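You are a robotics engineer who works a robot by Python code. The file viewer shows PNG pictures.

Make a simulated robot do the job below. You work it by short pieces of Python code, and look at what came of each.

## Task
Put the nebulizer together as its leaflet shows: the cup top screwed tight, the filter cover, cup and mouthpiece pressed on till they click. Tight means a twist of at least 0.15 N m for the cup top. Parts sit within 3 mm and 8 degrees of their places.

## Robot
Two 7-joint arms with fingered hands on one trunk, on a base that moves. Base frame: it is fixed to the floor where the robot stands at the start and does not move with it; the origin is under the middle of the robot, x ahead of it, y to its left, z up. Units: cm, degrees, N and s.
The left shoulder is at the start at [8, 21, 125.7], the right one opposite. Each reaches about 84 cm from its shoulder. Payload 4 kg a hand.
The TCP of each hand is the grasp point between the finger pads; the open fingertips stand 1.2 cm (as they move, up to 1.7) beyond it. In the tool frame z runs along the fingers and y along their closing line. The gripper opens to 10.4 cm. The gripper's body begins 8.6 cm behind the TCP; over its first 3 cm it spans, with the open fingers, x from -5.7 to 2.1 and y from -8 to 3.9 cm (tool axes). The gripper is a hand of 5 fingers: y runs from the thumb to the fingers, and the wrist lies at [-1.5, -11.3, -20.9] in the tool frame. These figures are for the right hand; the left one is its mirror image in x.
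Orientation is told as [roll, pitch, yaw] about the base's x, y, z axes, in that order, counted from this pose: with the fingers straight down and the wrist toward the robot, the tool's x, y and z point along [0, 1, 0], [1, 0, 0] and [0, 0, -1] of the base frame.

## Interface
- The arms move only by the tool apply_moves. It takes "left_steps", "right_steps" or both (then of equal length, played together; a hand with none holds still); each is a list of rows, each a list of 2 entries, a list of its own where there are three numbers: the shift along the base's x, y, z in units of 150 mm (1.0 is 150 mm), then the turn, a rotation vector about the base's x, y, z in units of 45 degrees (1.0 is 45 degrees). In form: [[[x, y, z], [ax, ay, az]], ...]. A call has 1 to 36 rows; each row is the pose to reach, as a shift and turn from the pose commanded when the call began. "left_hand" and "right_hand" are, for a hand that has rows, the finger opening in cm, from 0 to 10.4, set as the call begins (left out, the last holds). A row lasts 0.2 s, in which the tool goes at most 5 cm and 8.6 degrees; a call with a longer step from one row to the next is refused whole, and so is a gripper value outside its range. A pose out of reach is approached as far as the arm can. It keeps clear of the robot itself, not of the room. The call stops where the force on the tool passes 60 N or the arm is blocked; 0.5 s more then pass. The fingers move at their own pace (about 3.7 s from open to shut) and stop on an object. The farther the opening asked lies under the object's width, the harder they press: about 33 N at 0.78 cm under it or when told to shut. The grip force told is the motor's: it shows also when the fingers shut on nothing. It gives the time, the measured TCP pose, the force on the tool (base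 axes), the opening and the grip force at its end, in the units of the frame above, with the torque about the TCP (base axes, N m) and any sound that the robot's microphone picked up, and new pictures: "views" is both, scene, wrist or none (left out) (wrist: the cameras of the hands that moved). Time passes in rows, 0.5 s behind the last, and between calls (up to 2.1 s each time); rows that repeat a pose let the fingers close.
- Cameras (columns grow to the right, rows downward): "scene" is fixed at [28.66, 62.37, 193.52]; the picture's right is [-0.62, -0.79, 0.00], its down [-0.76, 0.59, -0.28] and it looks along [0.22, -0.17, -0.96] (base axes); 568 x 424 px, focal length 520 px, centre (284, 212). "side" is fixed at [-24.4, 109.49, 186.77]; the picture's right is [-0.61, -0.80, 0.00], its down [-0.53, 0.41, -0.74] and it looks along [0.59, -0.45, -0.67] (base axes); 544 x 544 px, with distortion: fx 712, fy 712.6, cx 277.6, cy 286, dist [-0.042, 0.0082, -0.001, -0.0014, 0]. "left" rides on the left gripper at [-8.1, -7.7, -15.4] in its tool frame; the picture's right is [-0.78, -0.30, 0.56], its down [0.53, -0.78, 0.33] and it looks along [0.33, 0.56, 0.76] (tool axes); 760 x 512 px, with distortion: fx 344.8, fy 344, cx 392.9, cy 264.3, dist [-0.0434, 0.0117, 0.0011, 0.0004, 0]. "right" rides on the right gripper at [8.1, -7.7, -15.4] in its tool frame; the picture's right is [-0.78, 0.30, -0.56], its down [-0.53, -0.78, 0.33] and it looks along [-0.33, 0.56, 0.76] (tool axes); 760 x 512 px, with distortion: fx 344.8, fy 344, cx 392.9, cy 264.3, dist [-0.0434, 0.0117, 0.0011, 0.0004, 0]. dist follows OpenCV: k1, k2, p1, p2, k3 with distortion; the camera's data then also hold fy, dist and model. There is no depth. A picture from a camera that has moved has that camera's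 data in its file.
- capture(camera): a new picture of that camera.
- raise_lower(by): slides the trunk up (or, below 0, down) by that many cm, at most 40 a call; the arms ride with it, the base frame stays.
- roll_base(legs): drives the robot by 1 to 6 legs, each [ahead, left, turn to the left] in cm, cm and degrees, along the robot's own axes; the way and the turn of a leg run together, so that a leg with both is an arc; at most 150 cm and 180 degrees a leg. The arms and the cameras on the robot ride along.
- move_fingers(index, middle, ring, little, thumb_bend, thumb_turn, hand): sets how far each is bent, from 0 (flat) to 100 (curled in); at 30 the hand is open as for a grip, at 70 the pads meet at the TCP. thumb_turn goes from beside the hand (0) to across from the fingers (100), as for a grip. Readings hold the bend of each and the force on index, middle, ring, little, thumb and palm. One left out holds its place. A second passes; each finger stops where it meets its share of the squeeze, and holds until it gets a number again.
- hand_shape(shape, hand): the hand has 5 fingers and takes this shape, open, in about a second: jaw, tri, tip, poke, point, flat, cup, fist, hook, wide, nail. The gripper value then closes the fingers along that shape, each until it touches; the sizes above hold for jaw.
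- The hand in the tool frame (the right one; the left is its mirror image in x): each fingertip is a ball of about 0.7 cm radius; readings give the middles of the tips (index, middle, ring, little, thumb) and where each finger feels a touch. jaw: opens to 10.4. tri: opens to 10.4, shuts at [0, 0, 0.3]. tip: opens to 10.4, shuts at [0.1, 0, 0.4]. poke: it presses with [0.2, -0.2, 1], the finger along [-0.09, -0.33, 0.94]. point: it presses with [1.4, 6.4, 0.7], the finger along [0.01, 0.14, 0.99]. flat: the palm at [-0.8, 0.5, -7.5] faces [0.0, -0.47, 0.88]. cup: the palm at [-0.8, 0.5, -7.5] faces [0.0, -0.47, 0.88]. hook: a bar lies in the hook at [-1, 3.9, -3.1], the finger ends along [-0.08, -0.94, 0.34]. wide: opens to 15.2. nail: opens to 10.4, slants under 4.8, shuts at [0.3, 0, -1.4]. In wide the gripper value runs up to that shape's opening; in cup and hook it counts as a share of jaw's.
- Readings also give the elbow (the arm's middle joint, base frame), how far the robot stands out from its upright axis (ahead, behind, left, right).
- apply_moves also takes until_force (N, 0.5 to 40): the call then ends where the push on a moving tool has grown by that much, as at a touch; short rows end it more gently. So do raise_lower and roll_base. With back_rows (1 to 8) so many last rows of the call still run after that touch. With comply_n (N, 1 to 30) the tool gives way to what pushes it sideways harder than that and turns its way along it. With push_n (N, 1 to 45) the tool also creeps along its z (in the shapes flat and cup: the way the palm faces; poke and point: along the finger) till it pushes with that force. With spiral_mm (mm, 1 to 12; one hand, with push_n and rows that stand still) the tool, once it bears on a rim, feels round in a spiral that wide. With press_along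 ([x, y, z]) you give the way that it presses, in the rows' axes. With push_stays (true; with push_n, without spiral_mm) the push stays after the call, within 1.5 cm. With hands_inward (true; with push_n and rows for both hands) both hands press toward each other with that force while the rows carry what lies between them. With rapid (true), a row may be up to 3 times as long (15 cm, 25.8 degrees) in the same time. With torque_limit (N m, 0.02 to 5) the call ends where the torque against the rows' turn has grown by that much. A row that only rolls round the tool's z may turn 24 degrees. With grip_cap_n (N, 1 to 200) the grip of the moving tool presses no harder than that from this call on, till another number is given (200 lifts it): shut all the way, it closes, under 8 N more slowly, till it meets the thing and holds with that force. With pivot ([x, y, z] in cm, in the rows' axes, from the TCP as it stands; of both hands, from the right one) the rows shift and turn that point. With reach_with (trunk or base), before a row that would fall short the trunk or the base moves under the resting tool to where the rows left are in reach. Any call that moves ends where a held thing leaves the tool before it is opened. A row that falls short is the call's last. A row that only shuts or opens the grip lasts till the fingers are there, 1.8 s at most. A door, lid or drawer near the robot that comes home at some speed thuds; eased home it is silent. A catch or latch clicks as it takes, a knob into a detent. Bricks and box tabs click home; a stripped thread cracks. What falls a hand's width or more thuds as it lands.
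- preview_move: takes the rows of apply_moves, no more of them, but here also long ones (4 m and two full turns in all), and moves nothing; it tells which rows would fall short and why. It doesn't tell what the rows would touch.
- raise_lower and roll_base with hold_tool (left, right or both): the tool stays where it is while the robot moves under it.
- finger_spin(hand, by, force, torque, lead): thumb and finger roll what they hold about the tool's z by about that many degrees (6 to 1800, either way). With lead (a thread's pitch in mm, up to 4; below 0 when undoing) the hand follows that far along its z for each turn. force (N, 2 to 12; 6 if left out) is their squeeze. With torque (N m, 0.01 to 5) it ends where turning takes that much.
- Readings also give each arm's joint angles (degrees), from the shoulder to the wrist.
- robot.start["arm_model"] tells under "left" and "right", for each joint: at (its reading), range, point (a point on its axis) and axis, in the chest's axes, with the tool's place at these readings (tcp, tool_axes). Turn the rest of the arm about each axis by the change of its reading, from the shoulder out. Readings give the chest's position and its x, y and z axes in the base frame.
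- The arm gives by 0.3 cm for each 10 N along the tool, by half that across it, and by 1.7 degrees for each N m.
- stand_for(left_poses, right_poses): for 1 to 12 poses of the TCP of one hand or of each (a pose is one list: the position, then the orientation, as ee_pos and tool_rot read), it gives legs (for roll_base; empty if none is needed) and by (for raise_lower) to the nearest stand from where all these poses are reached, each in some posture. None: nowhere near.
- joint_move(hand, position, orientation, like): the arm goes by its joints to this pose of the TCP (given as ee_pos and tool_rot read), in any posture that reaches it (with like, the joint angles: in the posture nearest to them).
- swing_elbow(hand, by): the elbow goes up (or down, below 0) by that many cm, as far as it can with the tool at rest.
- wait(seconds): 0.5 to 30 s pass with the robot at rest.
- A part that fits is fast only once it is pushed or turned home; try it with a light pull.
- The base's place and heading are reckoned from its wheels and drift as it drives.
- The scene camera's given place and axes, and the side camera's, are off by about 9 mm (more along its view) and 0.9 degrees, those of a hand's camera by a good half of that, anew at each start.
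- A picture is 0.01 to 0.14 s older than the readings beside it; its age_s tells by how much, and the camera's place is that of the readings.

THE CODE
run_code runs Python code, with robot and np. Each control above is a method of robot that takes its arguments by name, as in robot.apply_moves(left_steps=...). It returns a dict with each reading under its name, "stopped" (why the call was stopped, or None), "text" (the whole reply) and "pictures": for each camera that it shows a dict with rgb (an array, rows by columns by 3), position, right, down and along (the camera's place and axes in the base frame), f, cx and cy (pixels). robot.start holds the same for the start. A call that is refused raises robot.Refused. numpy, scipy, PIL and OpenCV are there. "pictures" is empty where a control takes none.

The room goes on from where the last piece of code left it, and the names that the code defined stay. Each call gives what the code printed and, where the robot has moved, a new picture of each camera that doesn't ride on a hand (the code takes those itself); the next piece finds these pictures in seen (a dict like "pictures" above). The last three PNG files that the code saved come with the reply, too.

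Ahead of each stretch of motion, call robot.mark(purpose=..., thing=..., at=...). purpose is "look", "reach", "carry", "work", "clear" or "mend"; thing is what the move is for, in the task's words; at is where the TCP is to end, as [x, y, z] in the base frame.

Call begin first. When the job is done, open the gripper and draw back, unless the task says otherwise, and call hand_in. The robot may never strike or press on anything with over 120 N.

Request:
begin()

```text
The code runs in /workdir/runs/start0.
time: 0.0
left_ee_pos: [27.19, 41.29, 116.53]
left_tool_rot: [-0.1, 0.1, 0.0]
left_contact_force: [-0.2, 0.1, -0.2]
left_ft_torque: [0.02, -0.04, -0.01]
left_finger_gap: 10.37
left_finger_force: 0.0
left_shape: jaw
left_bend: [30.0, 30.0, 30.0, 30.0, 30.0, 97.0]
left_finger forces: [0.1, 0.0, 0.0, 0.0, 0.0, 0.0]
left_fingertips: [[-0.64, 5.74, 0.28], [1.13, 5.88, 0.36], [2.75, 6.0, -0.02], [4.35, 5.76, -1.88], [0.04, -5.83, 0.25]]
left_joint angles: [-75.4, -66.5, 145.1, 121.6, 90.9, -111.3, 4.5]
left_elbow: [0.11, 46.87, 112.29]
right_ee_pos: [49.35, 1.04, 112.41]
right_tool_rot: [-0.1, 0.1, 0.0]
right_contact_force: [-0.1, -0.4, 0.3]
right_ft_torque: [0.01, 0.0, 0.01]
right_finger_gap: 10.33
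right_finger_force: 0.1
right_shape: jaw
right_bend: [30.0, 30.0, 30.0, 30.0, 30.0, 97.0]
right_finger forces: [0.0, 0.1, 0.0, 0.1, 0.1, 0.0]
right_fingertips: [[0.63, 5.8, 0.32], [-1.15, 5.88, 0.47], [-2.78, 5.86, -0.08], [-4.34, 5.72, -1.95], [0.02, -5.9, 0.18]]
right_joint angles: [-39.1, 54.2, 6.3, 96.6, -27.6, -115.1, 14.2]
right_elbow: [25.7, -6.23, 106.35]
trunk travel left (down, up): [-63.2, 20.8]
robot x, y, heading: [0.02, -0.11, -0.3]
stands out: [57.0, 27.0, 52.9, 29.9]
chest position: [0.26, 0.23, 125.64]
chest axes: [[1.0, 0.0, -0.0017], [0.0, 1.0, -0.0017], [0.0017, 0.0017, 1.0]]
at 0 s; pictures: scene, side
```

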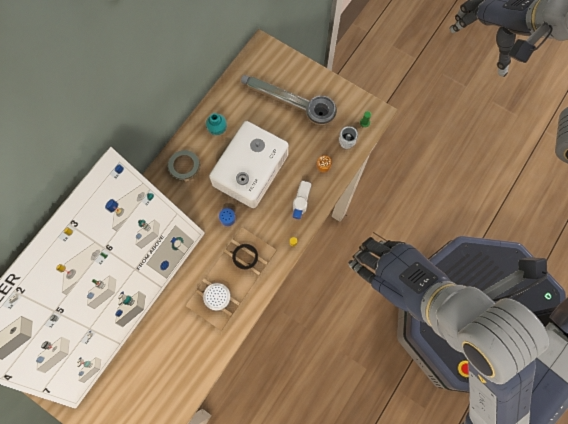

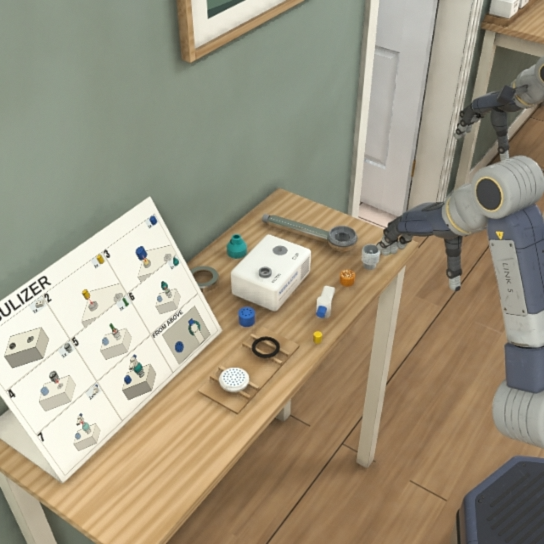

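```python
from PIL import Image
import cv2, os
print(robot.start.keys())
print(robot.start['arm_model'])
P=robot.start['pictures']
for k,v in P.items():
    print(k,{a:(b if a!='rgb' else b.shape) for a,b in v.items()})
def save(img,name,box=None,s=1):
    im=Image.fromarray(img)
    if box: im=im.crop(box)
    if s!=1: im=im.resize((int(im.width*s),int(im.height*s)),Image.LANCZOS)
    im.save(name)
save(P['scene']['rgb'],'a.png',(150,50,400,340),4)
save(P['scene']['rgb'],'b.png',(0,140,220,420),4)
save(P['side']['rgb'],'c.png',(0,190,240,490),4)
```

```text
dict_keys(['stopped', 'text', 'time', 'left_ee_pos', 'left_tool_rot', 'left_contact_force', 'left_ft_torque', 'left_finger_gap', 'left_finger_force', 'left_shape', 'left_bend', 'left_finger forces', 'left_fingertips', 'left_joint angles', 'left_elbow', 'right_ee_pos', 'right_tool_rot', 'right_contact_force', 'right_ft_torque', 'right_finger_gap', 'right_finger_force', 'right_shape', 'right_bend', 'right_finger forces', 'right_fingertips', 'right_joint angles', 'right_elbow', 'trunk travel left (down, up)', 'robot x, y, heading', 'stands out', 'chest position', 'chest axes', 'pictures', 'arm_model'])
{'left': {'at': [-75.37, -66.51, 145.09, 121.61, 90.86, -111.34, 4.54], 'range': [[-107.0, 107.0], [-66.0, 124.0], [-147.0, 147.0], [2.0, 147.0], [-164.0, 164.0], [-115.0, 115.0], [-172.0, 172.0]], 'point': [[7.78, 20.78, 7.06], [7.79, 20.79, 0.06], [5.71, 28.78, -3.52], [-0.08, 46.51, -13.38], [4.83, 43.81, -5.33], [15.46, 42.3, 12.02], [19.68, 42.3, 6.43]], 'axis': [[-0.0017, -0.0017, 1.0], [-0.9676, -0.2525, -0.0021], [0.2309, -0.8881, 0.3975], [0.852, -0.0128, -0.5234], [-0.5212, 0.074, -0.8502], [-0.0624, -0.9969, -0.0486], [-0.6031, -0.0011, 0.7977]], 'slides': [False, False, False, False, False, False, False], 'tcp':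 [26.84, 40.82, -8.89], 'tool_axes': [[-0.0007, 1.0, 0.0009], [1.0, 0.0007, 0.0016], [0.0016, 0.0009, -1.0]]}, 'right': {'at': [-39.12, 54.19, 6.26, 96.55, -27.55, -115.13, 14.18], 'range': [[-107.0, 107.0], [-66.0, 124.0], [-147.0, 147.0], [2.0, 147.0], [-164.0, 164.0], [-115.0, 115.0], [-172.0, 172.0]], 'point': [[7.78, -21.22, 6.99], [7.79, -21.21, -0.01], [13.46, -16.6, -5.26], [25.66, -6.39, -19.12], [28.54, -5.36, -9.81], [37.59, -0.86, 7.92], [41.81, -0.85, 2.34]], 'axis': [[0.0017, 0.0017, -1.0], [0.6309, -0.7759, -0.0002], [0.6302, 0.5126, -0.5831], [0.5778, -0.8114, -0.0888], [0.4434, 0.2206, 0.8688], [0.1953, -0.9697, 0.1466], [0.6037, 0.0011, -0.7972]], 'slides': [False, False, False, False, False, False, False], 'tcp': [48.99, 0.67, -12.98], 'tool_axes': [[0.0001, 1.0, 0.0014], [1.0, -0.0001, 0.0024], [0.0024, 0.0014, -1.0]]}}
scene {'position': array([ 28.66,  62.37, 193.52]), 'right': array([-0.6169, -0.787 ,  0.    ]), 'down': array([-0.7562,  0.5928, -0.2771]), 'along': array([ 0.2181, -0.1709, -0.9608]), 'f': 519.7, 'cx': 284.0, 'cy': 212.0, 'age_s': 0.11, 'rgb': (424, 568, 3)}
right {'position': array([ 41.54,   9.21, 127.89]), 'right': array([ 0.2959, -0.7749,  0.5584]), 'down': array([-0.7775, -0.535 , -0.3305]), 'along': array([ 0.5549, -0.3363, -0.7609]), 'f': 344.8, 'cx': 392.9, 'cy': 264.3, 'fy': 344.0, 'dist': array([-0.0434,  0.0117,  0.0011,  0.0004,  0.    ]), 'model': 'radial', 'age_s': 0.046, 'rgb': (512, 760, 3)}
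left {'position': array([ 19.54,  33.  , 132.04]), 'right': array([-0.2965, -0.7776, -0.5545]), 'down': array([-0.7783,  0.5331, -0.3316]), 'along': array([ 0.5535,  0.3333, -0.7633]), 'f': 344.8, 'cx': 392.9, 'cy': 264.3, 'fy': 344.0, 'dist': array([-0.0434,  0.0117,  0.0011,  0.0004,  0.    ]), 'model': 'radial', 'age_s': 0.047, 'rgb': (512, 760, 3)}
side {'position': array([-24.4 , 109.49, 186.77]), 'right': array([-0.6058, -0.7956,  0.    ]), 'down': array([-0.5326,  0.4055, -0.7429]), 'along': array([ 0.5911, -0.45  , -0.6694]), 'f': 712.0, 'cx': 277.6, 'cy': 286.0, 'fy': 712.6, 'dist': array([-0.042 ,  0.0082, -0.001 , -0.0014,  0.    ]), 'model': 'radial', 'age_s': 0.125, 'rgb': (544, 544, 3)}
at 0 s; pictures: a.png, b.png, c.png
```

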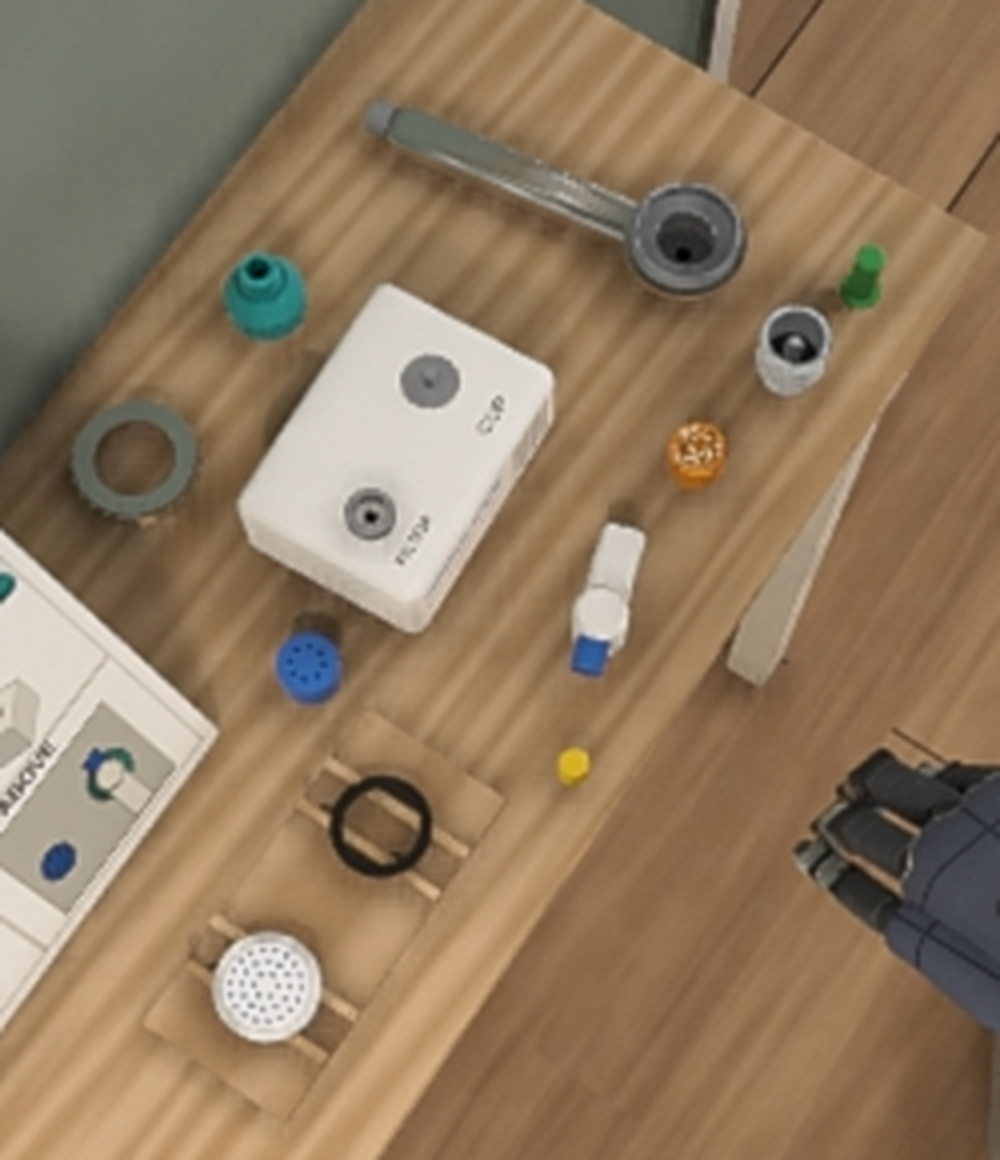

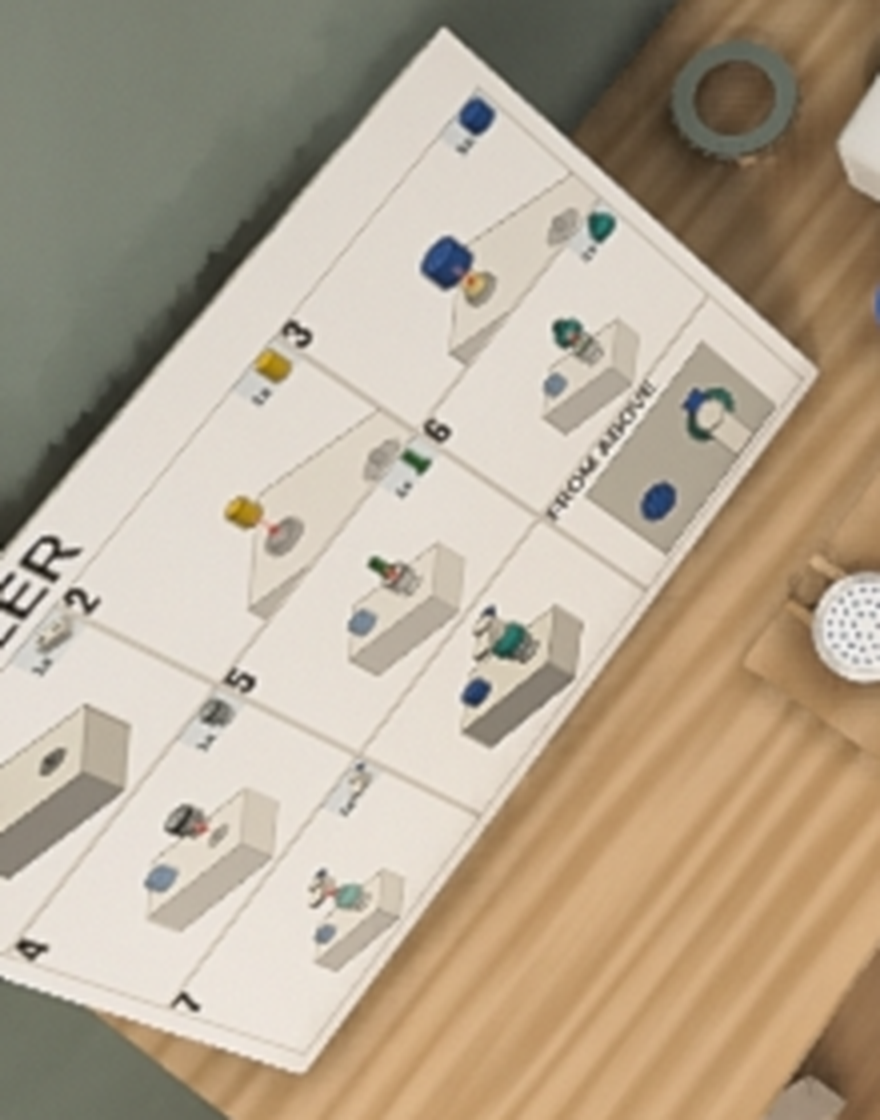

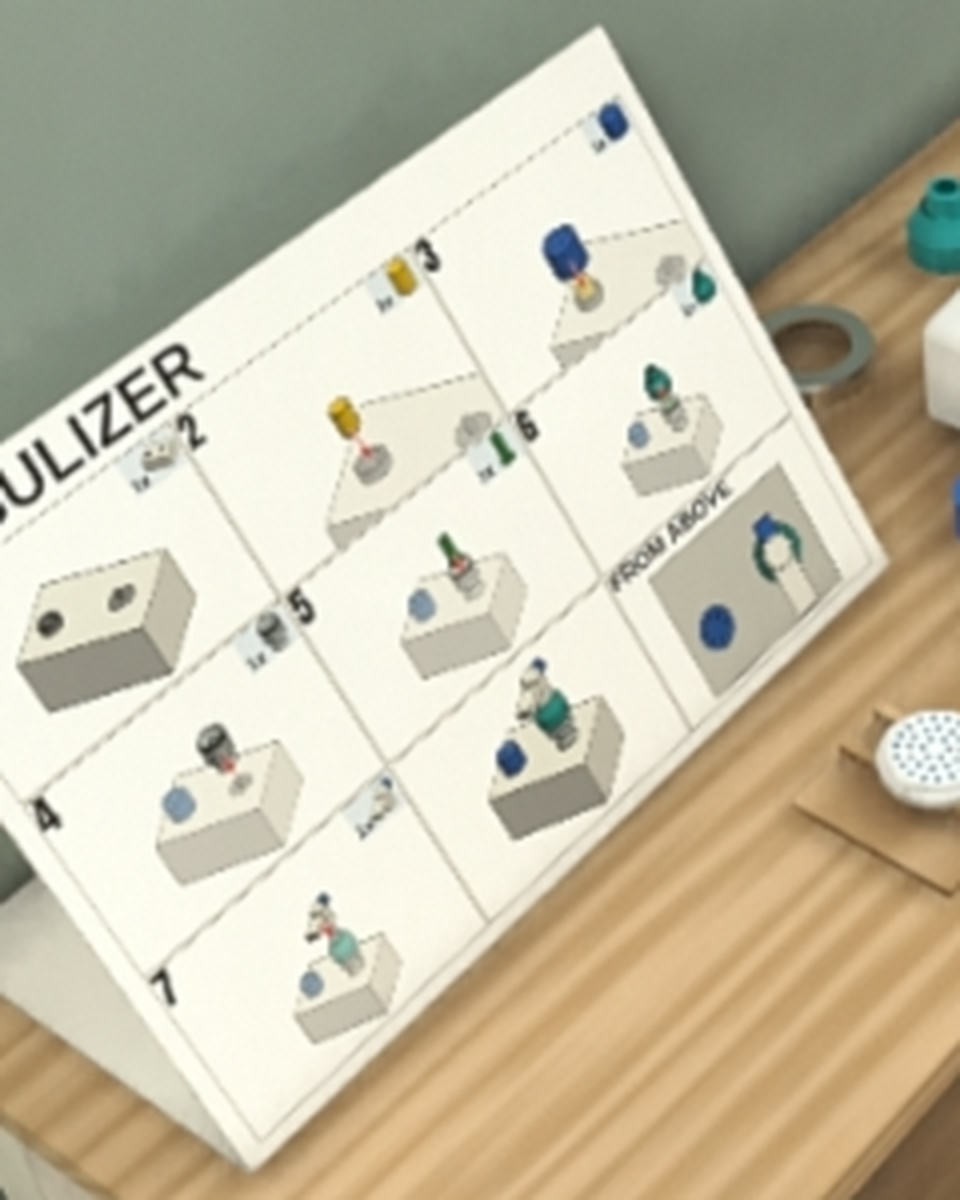

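```python
save(P['left']['rgb'],'a.png',None,2)
save(P['right']['rgb'],'b.png',None,1.5)
save(P['side']['rgb'],'c.png',(180,190,420,420),5)
```

```text
at 0 s; pictures: a.png, b.png, c.png
```

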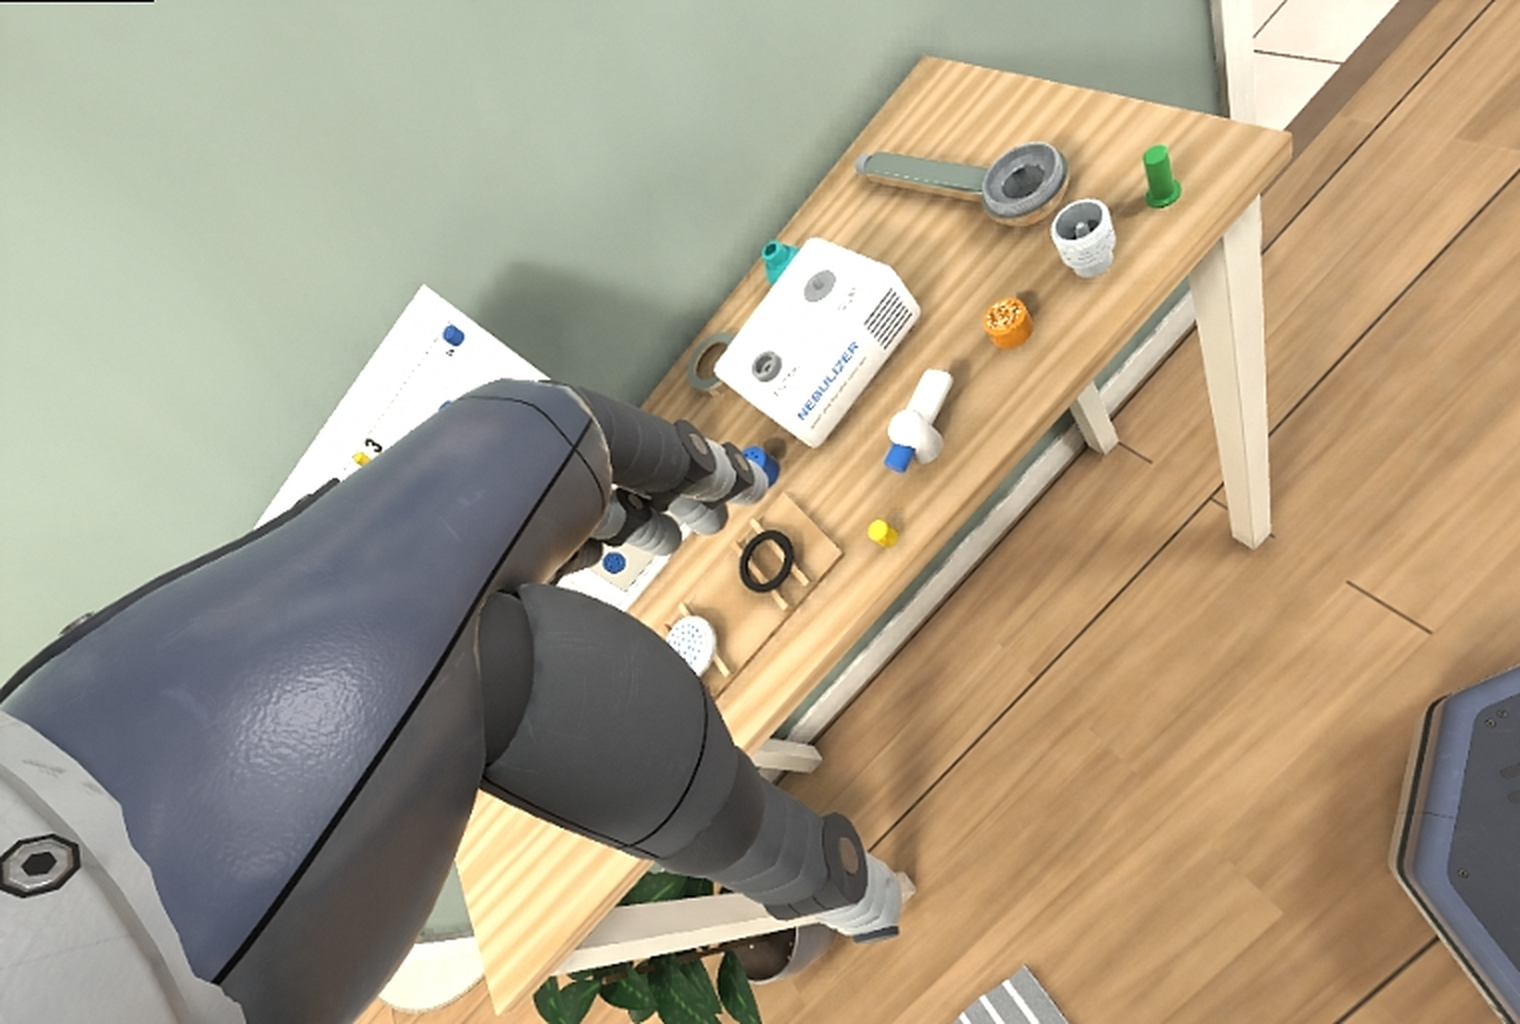

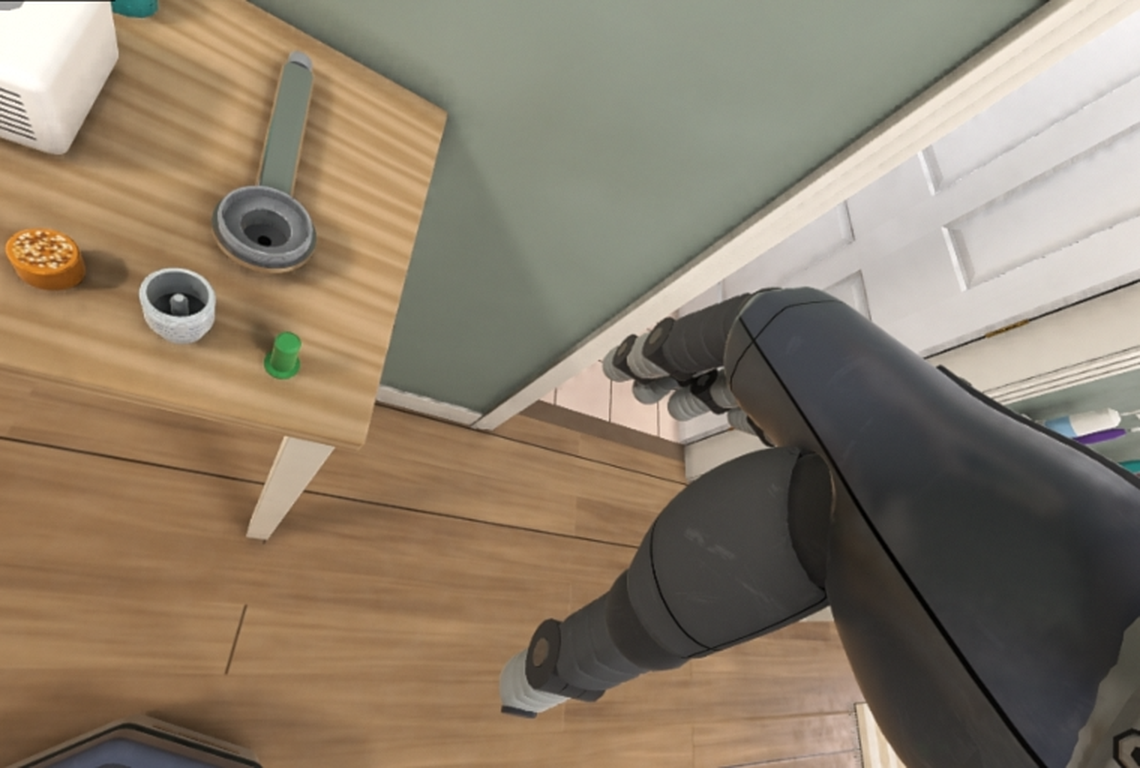

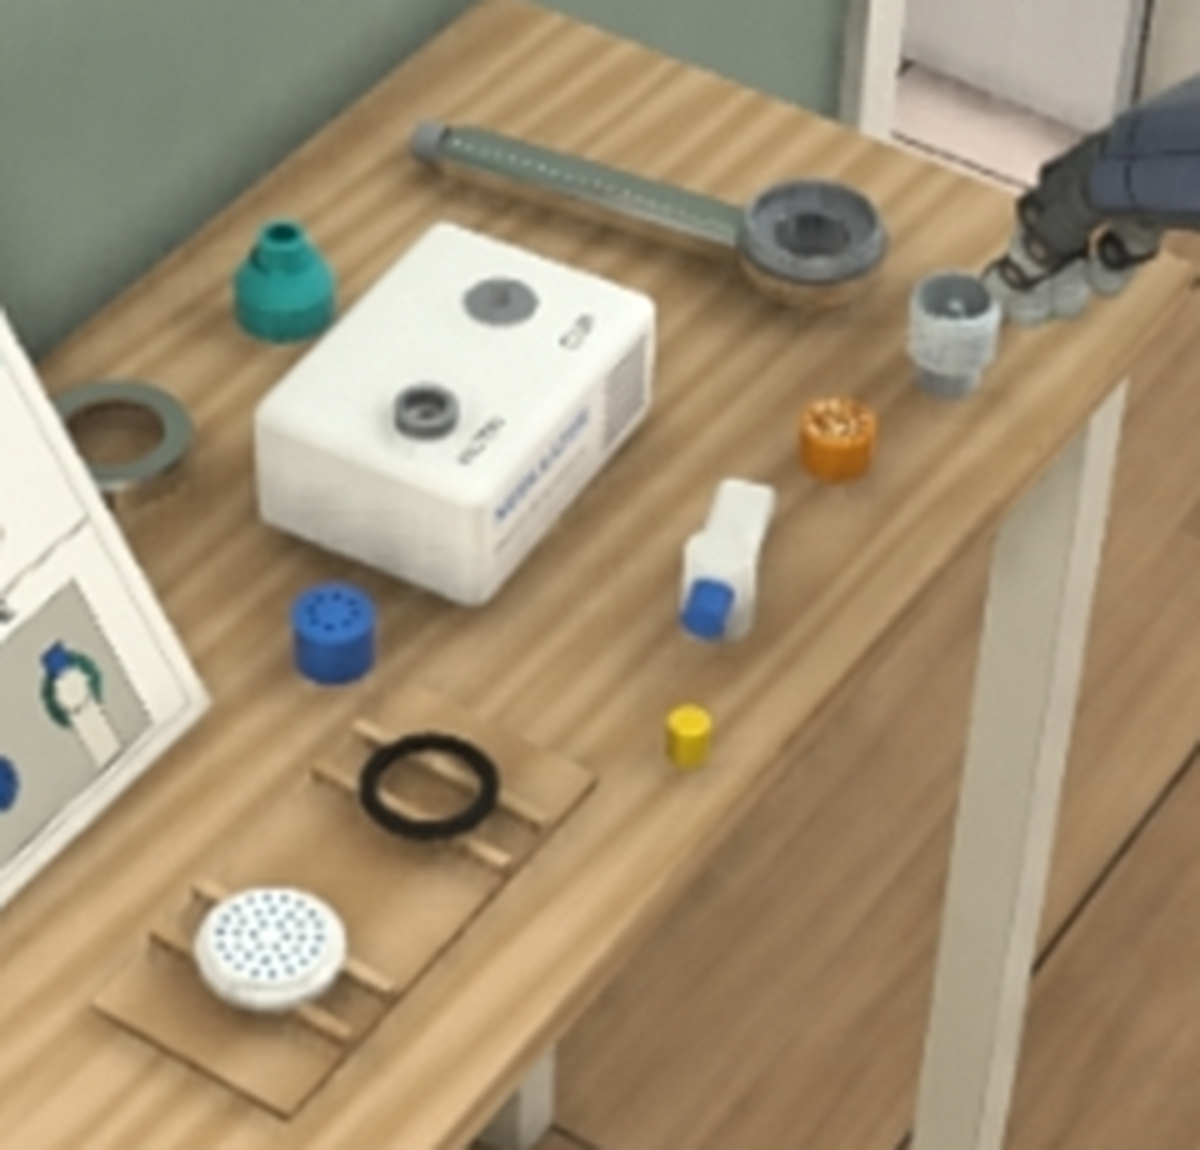

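```python
def cap(c,n=1):
    ims=[]
    for i in range(n):
        r=robot.capture(camera=c); p=r['pictures'][c]; ims.append(p['rgb'].astype(float))
    p=dict(p); p['rgb']=np.clip(np.mean(ims,0)+.5,0,255).astype(np.uint8)
    return p
C0={c:cap(c,6) for c in ['scene','side','left','right']}
def Kof(p):
    return np.array([[p['f'],0,p['cx']],[0,p.get('fy',p['f']),p['cy']],[0,0,1.]]), np.array(p.get('dist',np.zeros(5)),float)
def Rof(p):
    return np.array([p['right'],p['down'],p['along']],float)
def ray(p,uv):
    K,d=Kof(p)
    x=cv2.undistortPoints(np.array([[uv]],float),K,d)[0,0]
    v=Rof(p).T@np.array([x[0],x[1],1]); return np.array(p['position'],float),v/np.linalg.norm(v)
def proj(p,X):
    K,d=Kof(p); X=np.atleast_2d(np.array(X,float))
    Xc=(X-np.array(p['position']))@Rof(p).T
    u,_=cv2.projectPoints(Xc,np.zeros(3),np.zeros(3),K,d); return u[:,0].squeeze()
def tri(obs):
    A=np.zeros((3,3));b=np.zeros(3)
    for p,uv in obs:
        o,v=ray(p,uv);M=np.eye(3)-np.outer(v,v);A+=M;b+=M@o
    X=np.linalg.solve(A,b)
    return X,[np.round(proj(p,X)-np.array(uv),1).tolist() for p,uv in obs]
def onz(p,uv,z):
    o,v=ray(p,uv);return o+v*(z-o[2])/v[2]
# leaflet corners
sc=[(443/4,140+27/4),(818/4,140+372/4),(305/4,140+1075/4)]
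sd=[(600/4,190+25/4),(887/4,190+560/4),(250/4,190+1172/4)]
L=[]
for a,b in zip(sc,sd):
    X,e=tri([(C0['scene'],a),(C0['side'],b)]);print(X,e);L.append(X)
TR,BR,BL=L; TL=TR+BL-BR
def rect(p,TL,TR,BL,W=1500,H=1100):
    u,v=np.meshgrid(np.linspace(0,1,W),np.linspace(0,1,H))
    X=TL+u.reshape(-1,1)*(TR-TL)+v.reshape(-1,1)*(BL-TL)
    K,d=Kof(p); Xc=(X-np.array(p['position']))@Rof(p).T
    x=Xc[:,0]/Xc[:,2];y=Xc[:,1]/Xc[:,2];r2=x*x+y*y;k=1+d[0]*r2+d[1]*r2*r2
    xd=x*k+2*d[2]*x*y+d[3]*(r2+2*x*x);yd=y*k+d[2]*(r2+2*y*y)+2*d[3]*x*y
    return cv2.remap(p['rgb'],(xd*K[0,0]+K[0,2]).reshape(H,W).astype(np.float32),(yd*K[1,1]+K[1,2]).reshape(H,W).astype(np.float32),cv2.INTER_LANCZOS4)
save(rect(C0['scene'],TL,TR,BL),'a.png');save(rect(C0['side'],TL,TR,BL),'b.png')
```

```text
[ 73.53566422  63.79253675 113.30232358] [[0.4, 0.1], [-0.4, -0.1]]
[59.23464423 59.46645175 88.03365097] [[0.1, 0.0], [-0.2, -0.0]]
[46.29449996 98.77837722 88.00653903] [[0.2, 0.0], [-0.3, -0.1]]
at 0 s; pictures: a.png, b.png
```

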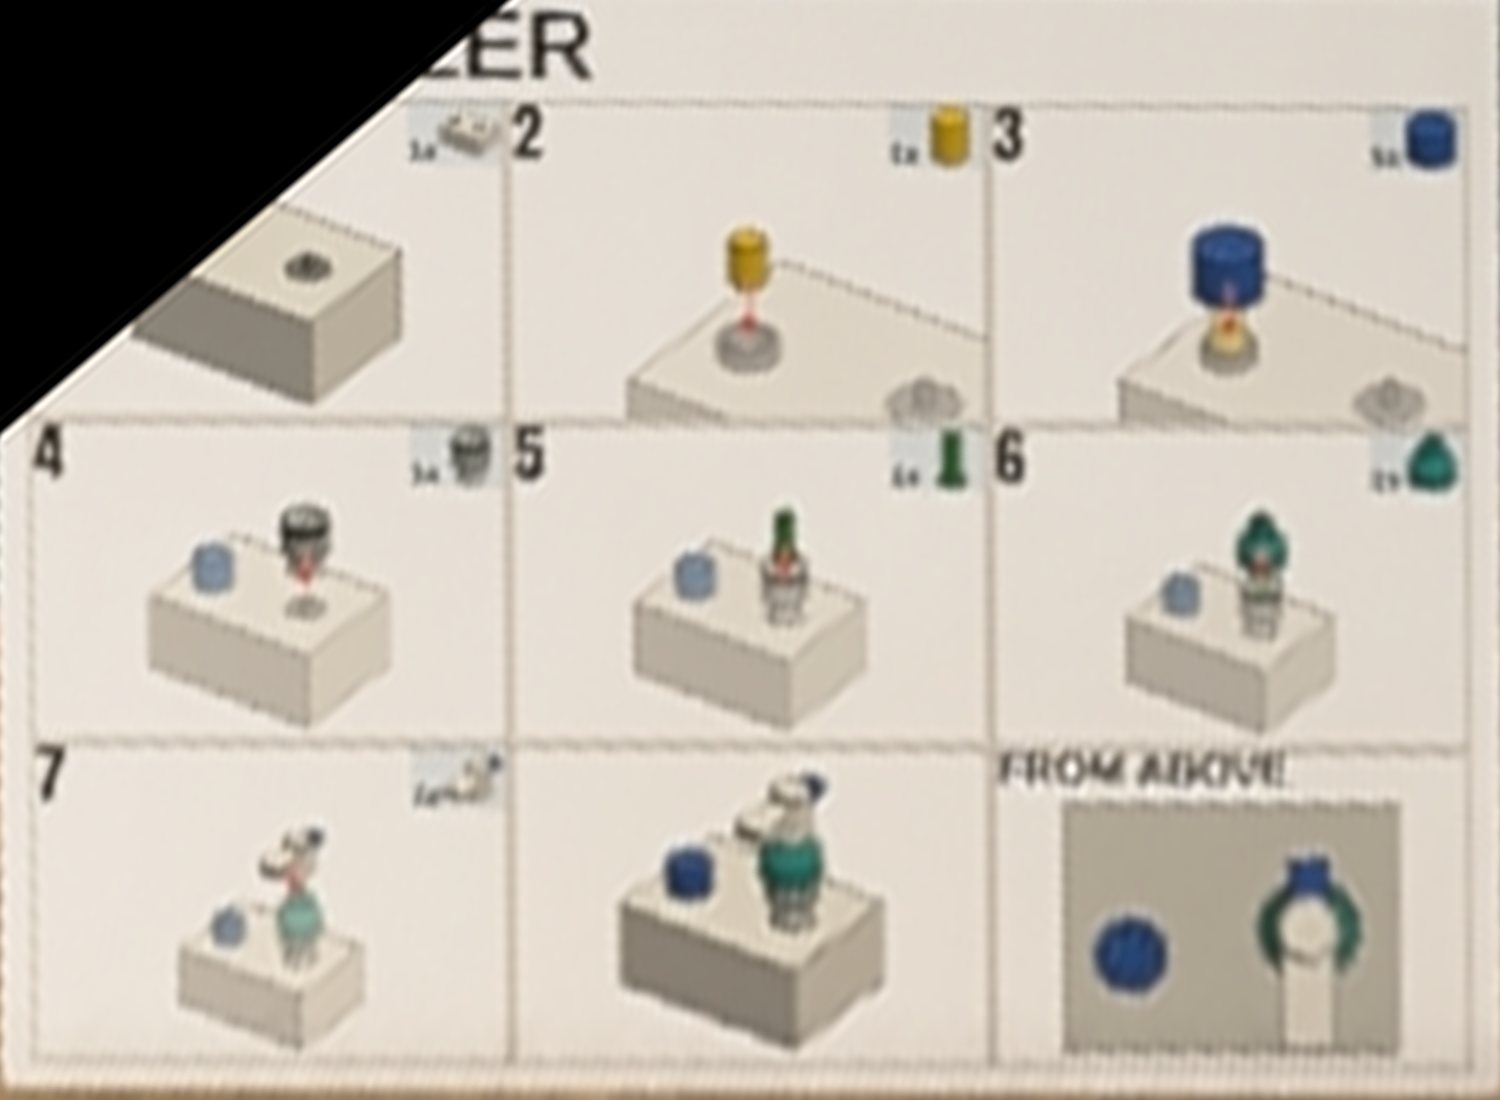

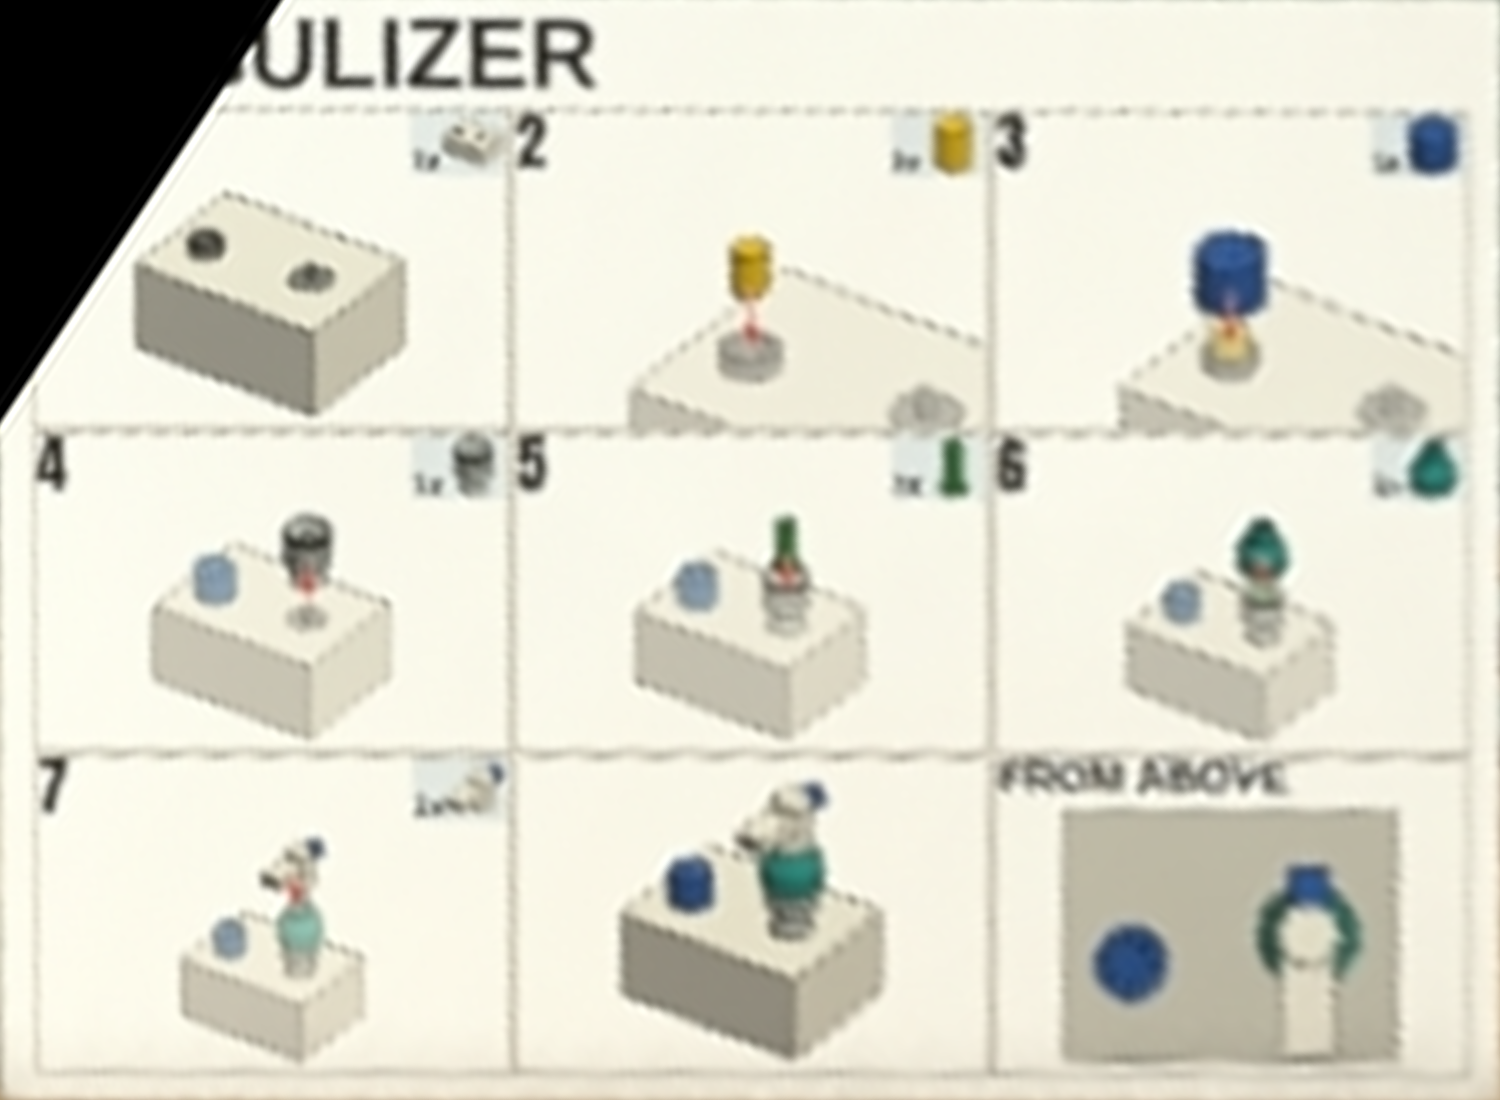

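```python
from PIL import ImageDraw
def crop(p,c,r=25,S=400,pts=None,lines=None,grid=10):
    img=p['rgb'] if isinstance(p,dict) else p
    x0=int(round(c[0]))-r;y0=int(round(c[1]))-r;s=S/(2*r)
    im=Image.fromarray(img).crop((x0,y0,x0+2*r,y0+2*r)).resize((S,S),Image.BICUBIC)
    d=ImageDraw.Draw(im)
    f=lambda u:((u[0]-x0+.5)*s,(u[1]-y0+.5)*s)
    for x in range(x0,x0+2*r):
        if x%grid==0:
            X=f((x,0))[0];d.line([(X,0),(X,8)],fill='red');d.text((X+2,8),str(x),fill='red')
    for y in range(y0,y0+2*r):
        if y%grid==0:
            Y=f((0,y))[1];d.line([(0,Y),(8,Y)],fill='red');d.text((9,Y-5),str(y),fill='red')
    if pts is not None:
        for u in np.atleast_2d(pts):
            X,Y=f(u);d.ellipse([X-1,Y-1,X+1,Y+1],fill='magenta')
    if lines is not None:
        for l in lines:
            d.line([f(u) for u in l],fill='red',width=1)
    return im
def mosaic(ims,n,name):
    w,h=ims[0].size;m=(len(ims)+n-1)//n
    M=Image.new('RGB',(w*n,h*m))
    for i,im in enumerate(ims):M.paste(im,(i%n*w,i//n*h))
    M.save(name)
S=lambda x,y:(150+x/4-.5,50+y/4-.5)
D=lambda x,y:(180+x/5-.5,190+y/5-.5)
Lf=lambda x,y:(x/2-.5,y/2-.5)
Rt=lambda x,y:(x/1.5-.5,y/1.5-.5)
pts={'filter_top':dict(scene=S(574,762),side=D(689,720),left=Lf(878,529)),
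'cover_top':dict(scene=S(307,662),side=D(334,609)),
'cuptop_top':dict(scene=S(258,268),side=D(283,233),left=Lf(772,249)),
'cup_top':dict(scene=S(795,340),side=D(955,297),left=Lf(1079,222),right=Rt(177,294)),
'baffle_top':dict(scene=S(871,257),left=Lf(1156,155),right=Rt(287,342)),
'fport':dict(scene=S(370,513),side=D(426,405),left=Lf(764,364)),
'cport':dict(scene=S(430,381),side=D(501,301),left=Lf(820,286)),
'orange':dict(scene=S(698,449),side=D(839,420),left=Lf(1005,316),right=Rt(41,250)),
'mouth_top':dict(scene=S(602,610),left=Lf(907,428)),
'corner1':dict(scene=S(992,236),left=Lf(1291,132),right=Rt(364,443)),
'corner2':dict(scene=(260,30),side=(279,188),left=Lf(924,56),right=Rt(447,113)),
'plate':dict(scene=S(266,986),side=D(270,937)),
'oring':dict(scene=S(381,826),side=D(429,786),left=Lf(767,561)),
}
X3={}
for k,o in pts.items():
    X,e=tri([(C0[c],u) for c,u in o.items()]);X3[k]=X;print(k,X.round(2),e)
ims=[]
for c,r in [('scene',22),('side',22),('left',28)]:
    for k in ['filter_top','cover_top','cuptop_top','cup_top']:
        ims.append(crop(C0[c],proj(C0[c],X3[k]-[0,0,2]),r))
mosaic(ims,4,'a.png')
ims=[]
for c,r in [('scene',25),('side',25),('left',32)]:
    for k in ['baffle_top','fport','cport','mouth_top']:
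        ims.append(crop(C0[c],proj(C0[c],X3[k]-[0,0,1]),r))
mosaic(ims,4,'b.png')
mosaic([crop(C0['right'],proj(C0['right'],X3[k]-[0,0,2]),40,600) for k in ['cup_top','baffle_top']],2,'c.png')
```

```text
filter_top [46.87 45.47 87.96] [[0.9, -1.8], [0.5, 1.8], [-2.4, 0.3]]
cover_top [59.04 53.72 89.86] [[0.2, 0.0], [-0.3, -0.0]]
cuptop_top [78.79 42.24 90.52] [[0.8, -2.2], [0.3, 0.8], [-1.4, 1.8]]
cup_top [56.97 22.17 91.16] [[1.9, -1.3], [1.9, 0.8], [-5.5, 4.2], [4.0, -1.7]]
baffle_top [58.07 15.51 90.75] [[2.8, -0.7], [-4.7, 4.2], [2.7, -0.9]]
fport [62.47 46.52 94.  ] [[0.8, -2.1], [0.2, 1.0], [-1.5, 1.5]]
cport [66.69 39.5  93.16] [[0.9, -2.2], [0.3, 0.9], [-1.6, 1.8]]
orange [55.85 29.62 88.97] [[1.8, -0.8], [1.6, 0.7], [-5.2, 3.0], [6.0, -0.4]]
mouth_top [52.23 39.51 88.8 ] [[0.3, -1.2], [-0.6, 1.6]]
corner1 [55.9   7.48 86.87] [[2.9, -0.6], [-4.5, 4.2], [1.8, -2.0]]
corner2 [92.55 19.53 86.59] [[0.1, -2.8], [1.5, -0.2], [-1.5, 3.6], [-0.7, 0.0]]
plate [46.86 65.21 89.69] [[0.3, 0.0], [-0.4, -0.0]]
oring [50.38 55.43 87.71] [[0.9, -1.6], [0.2, 1.8], [-1.9, -0.1]]
at 0 s; pictures: a.png, b.png, c.png
```

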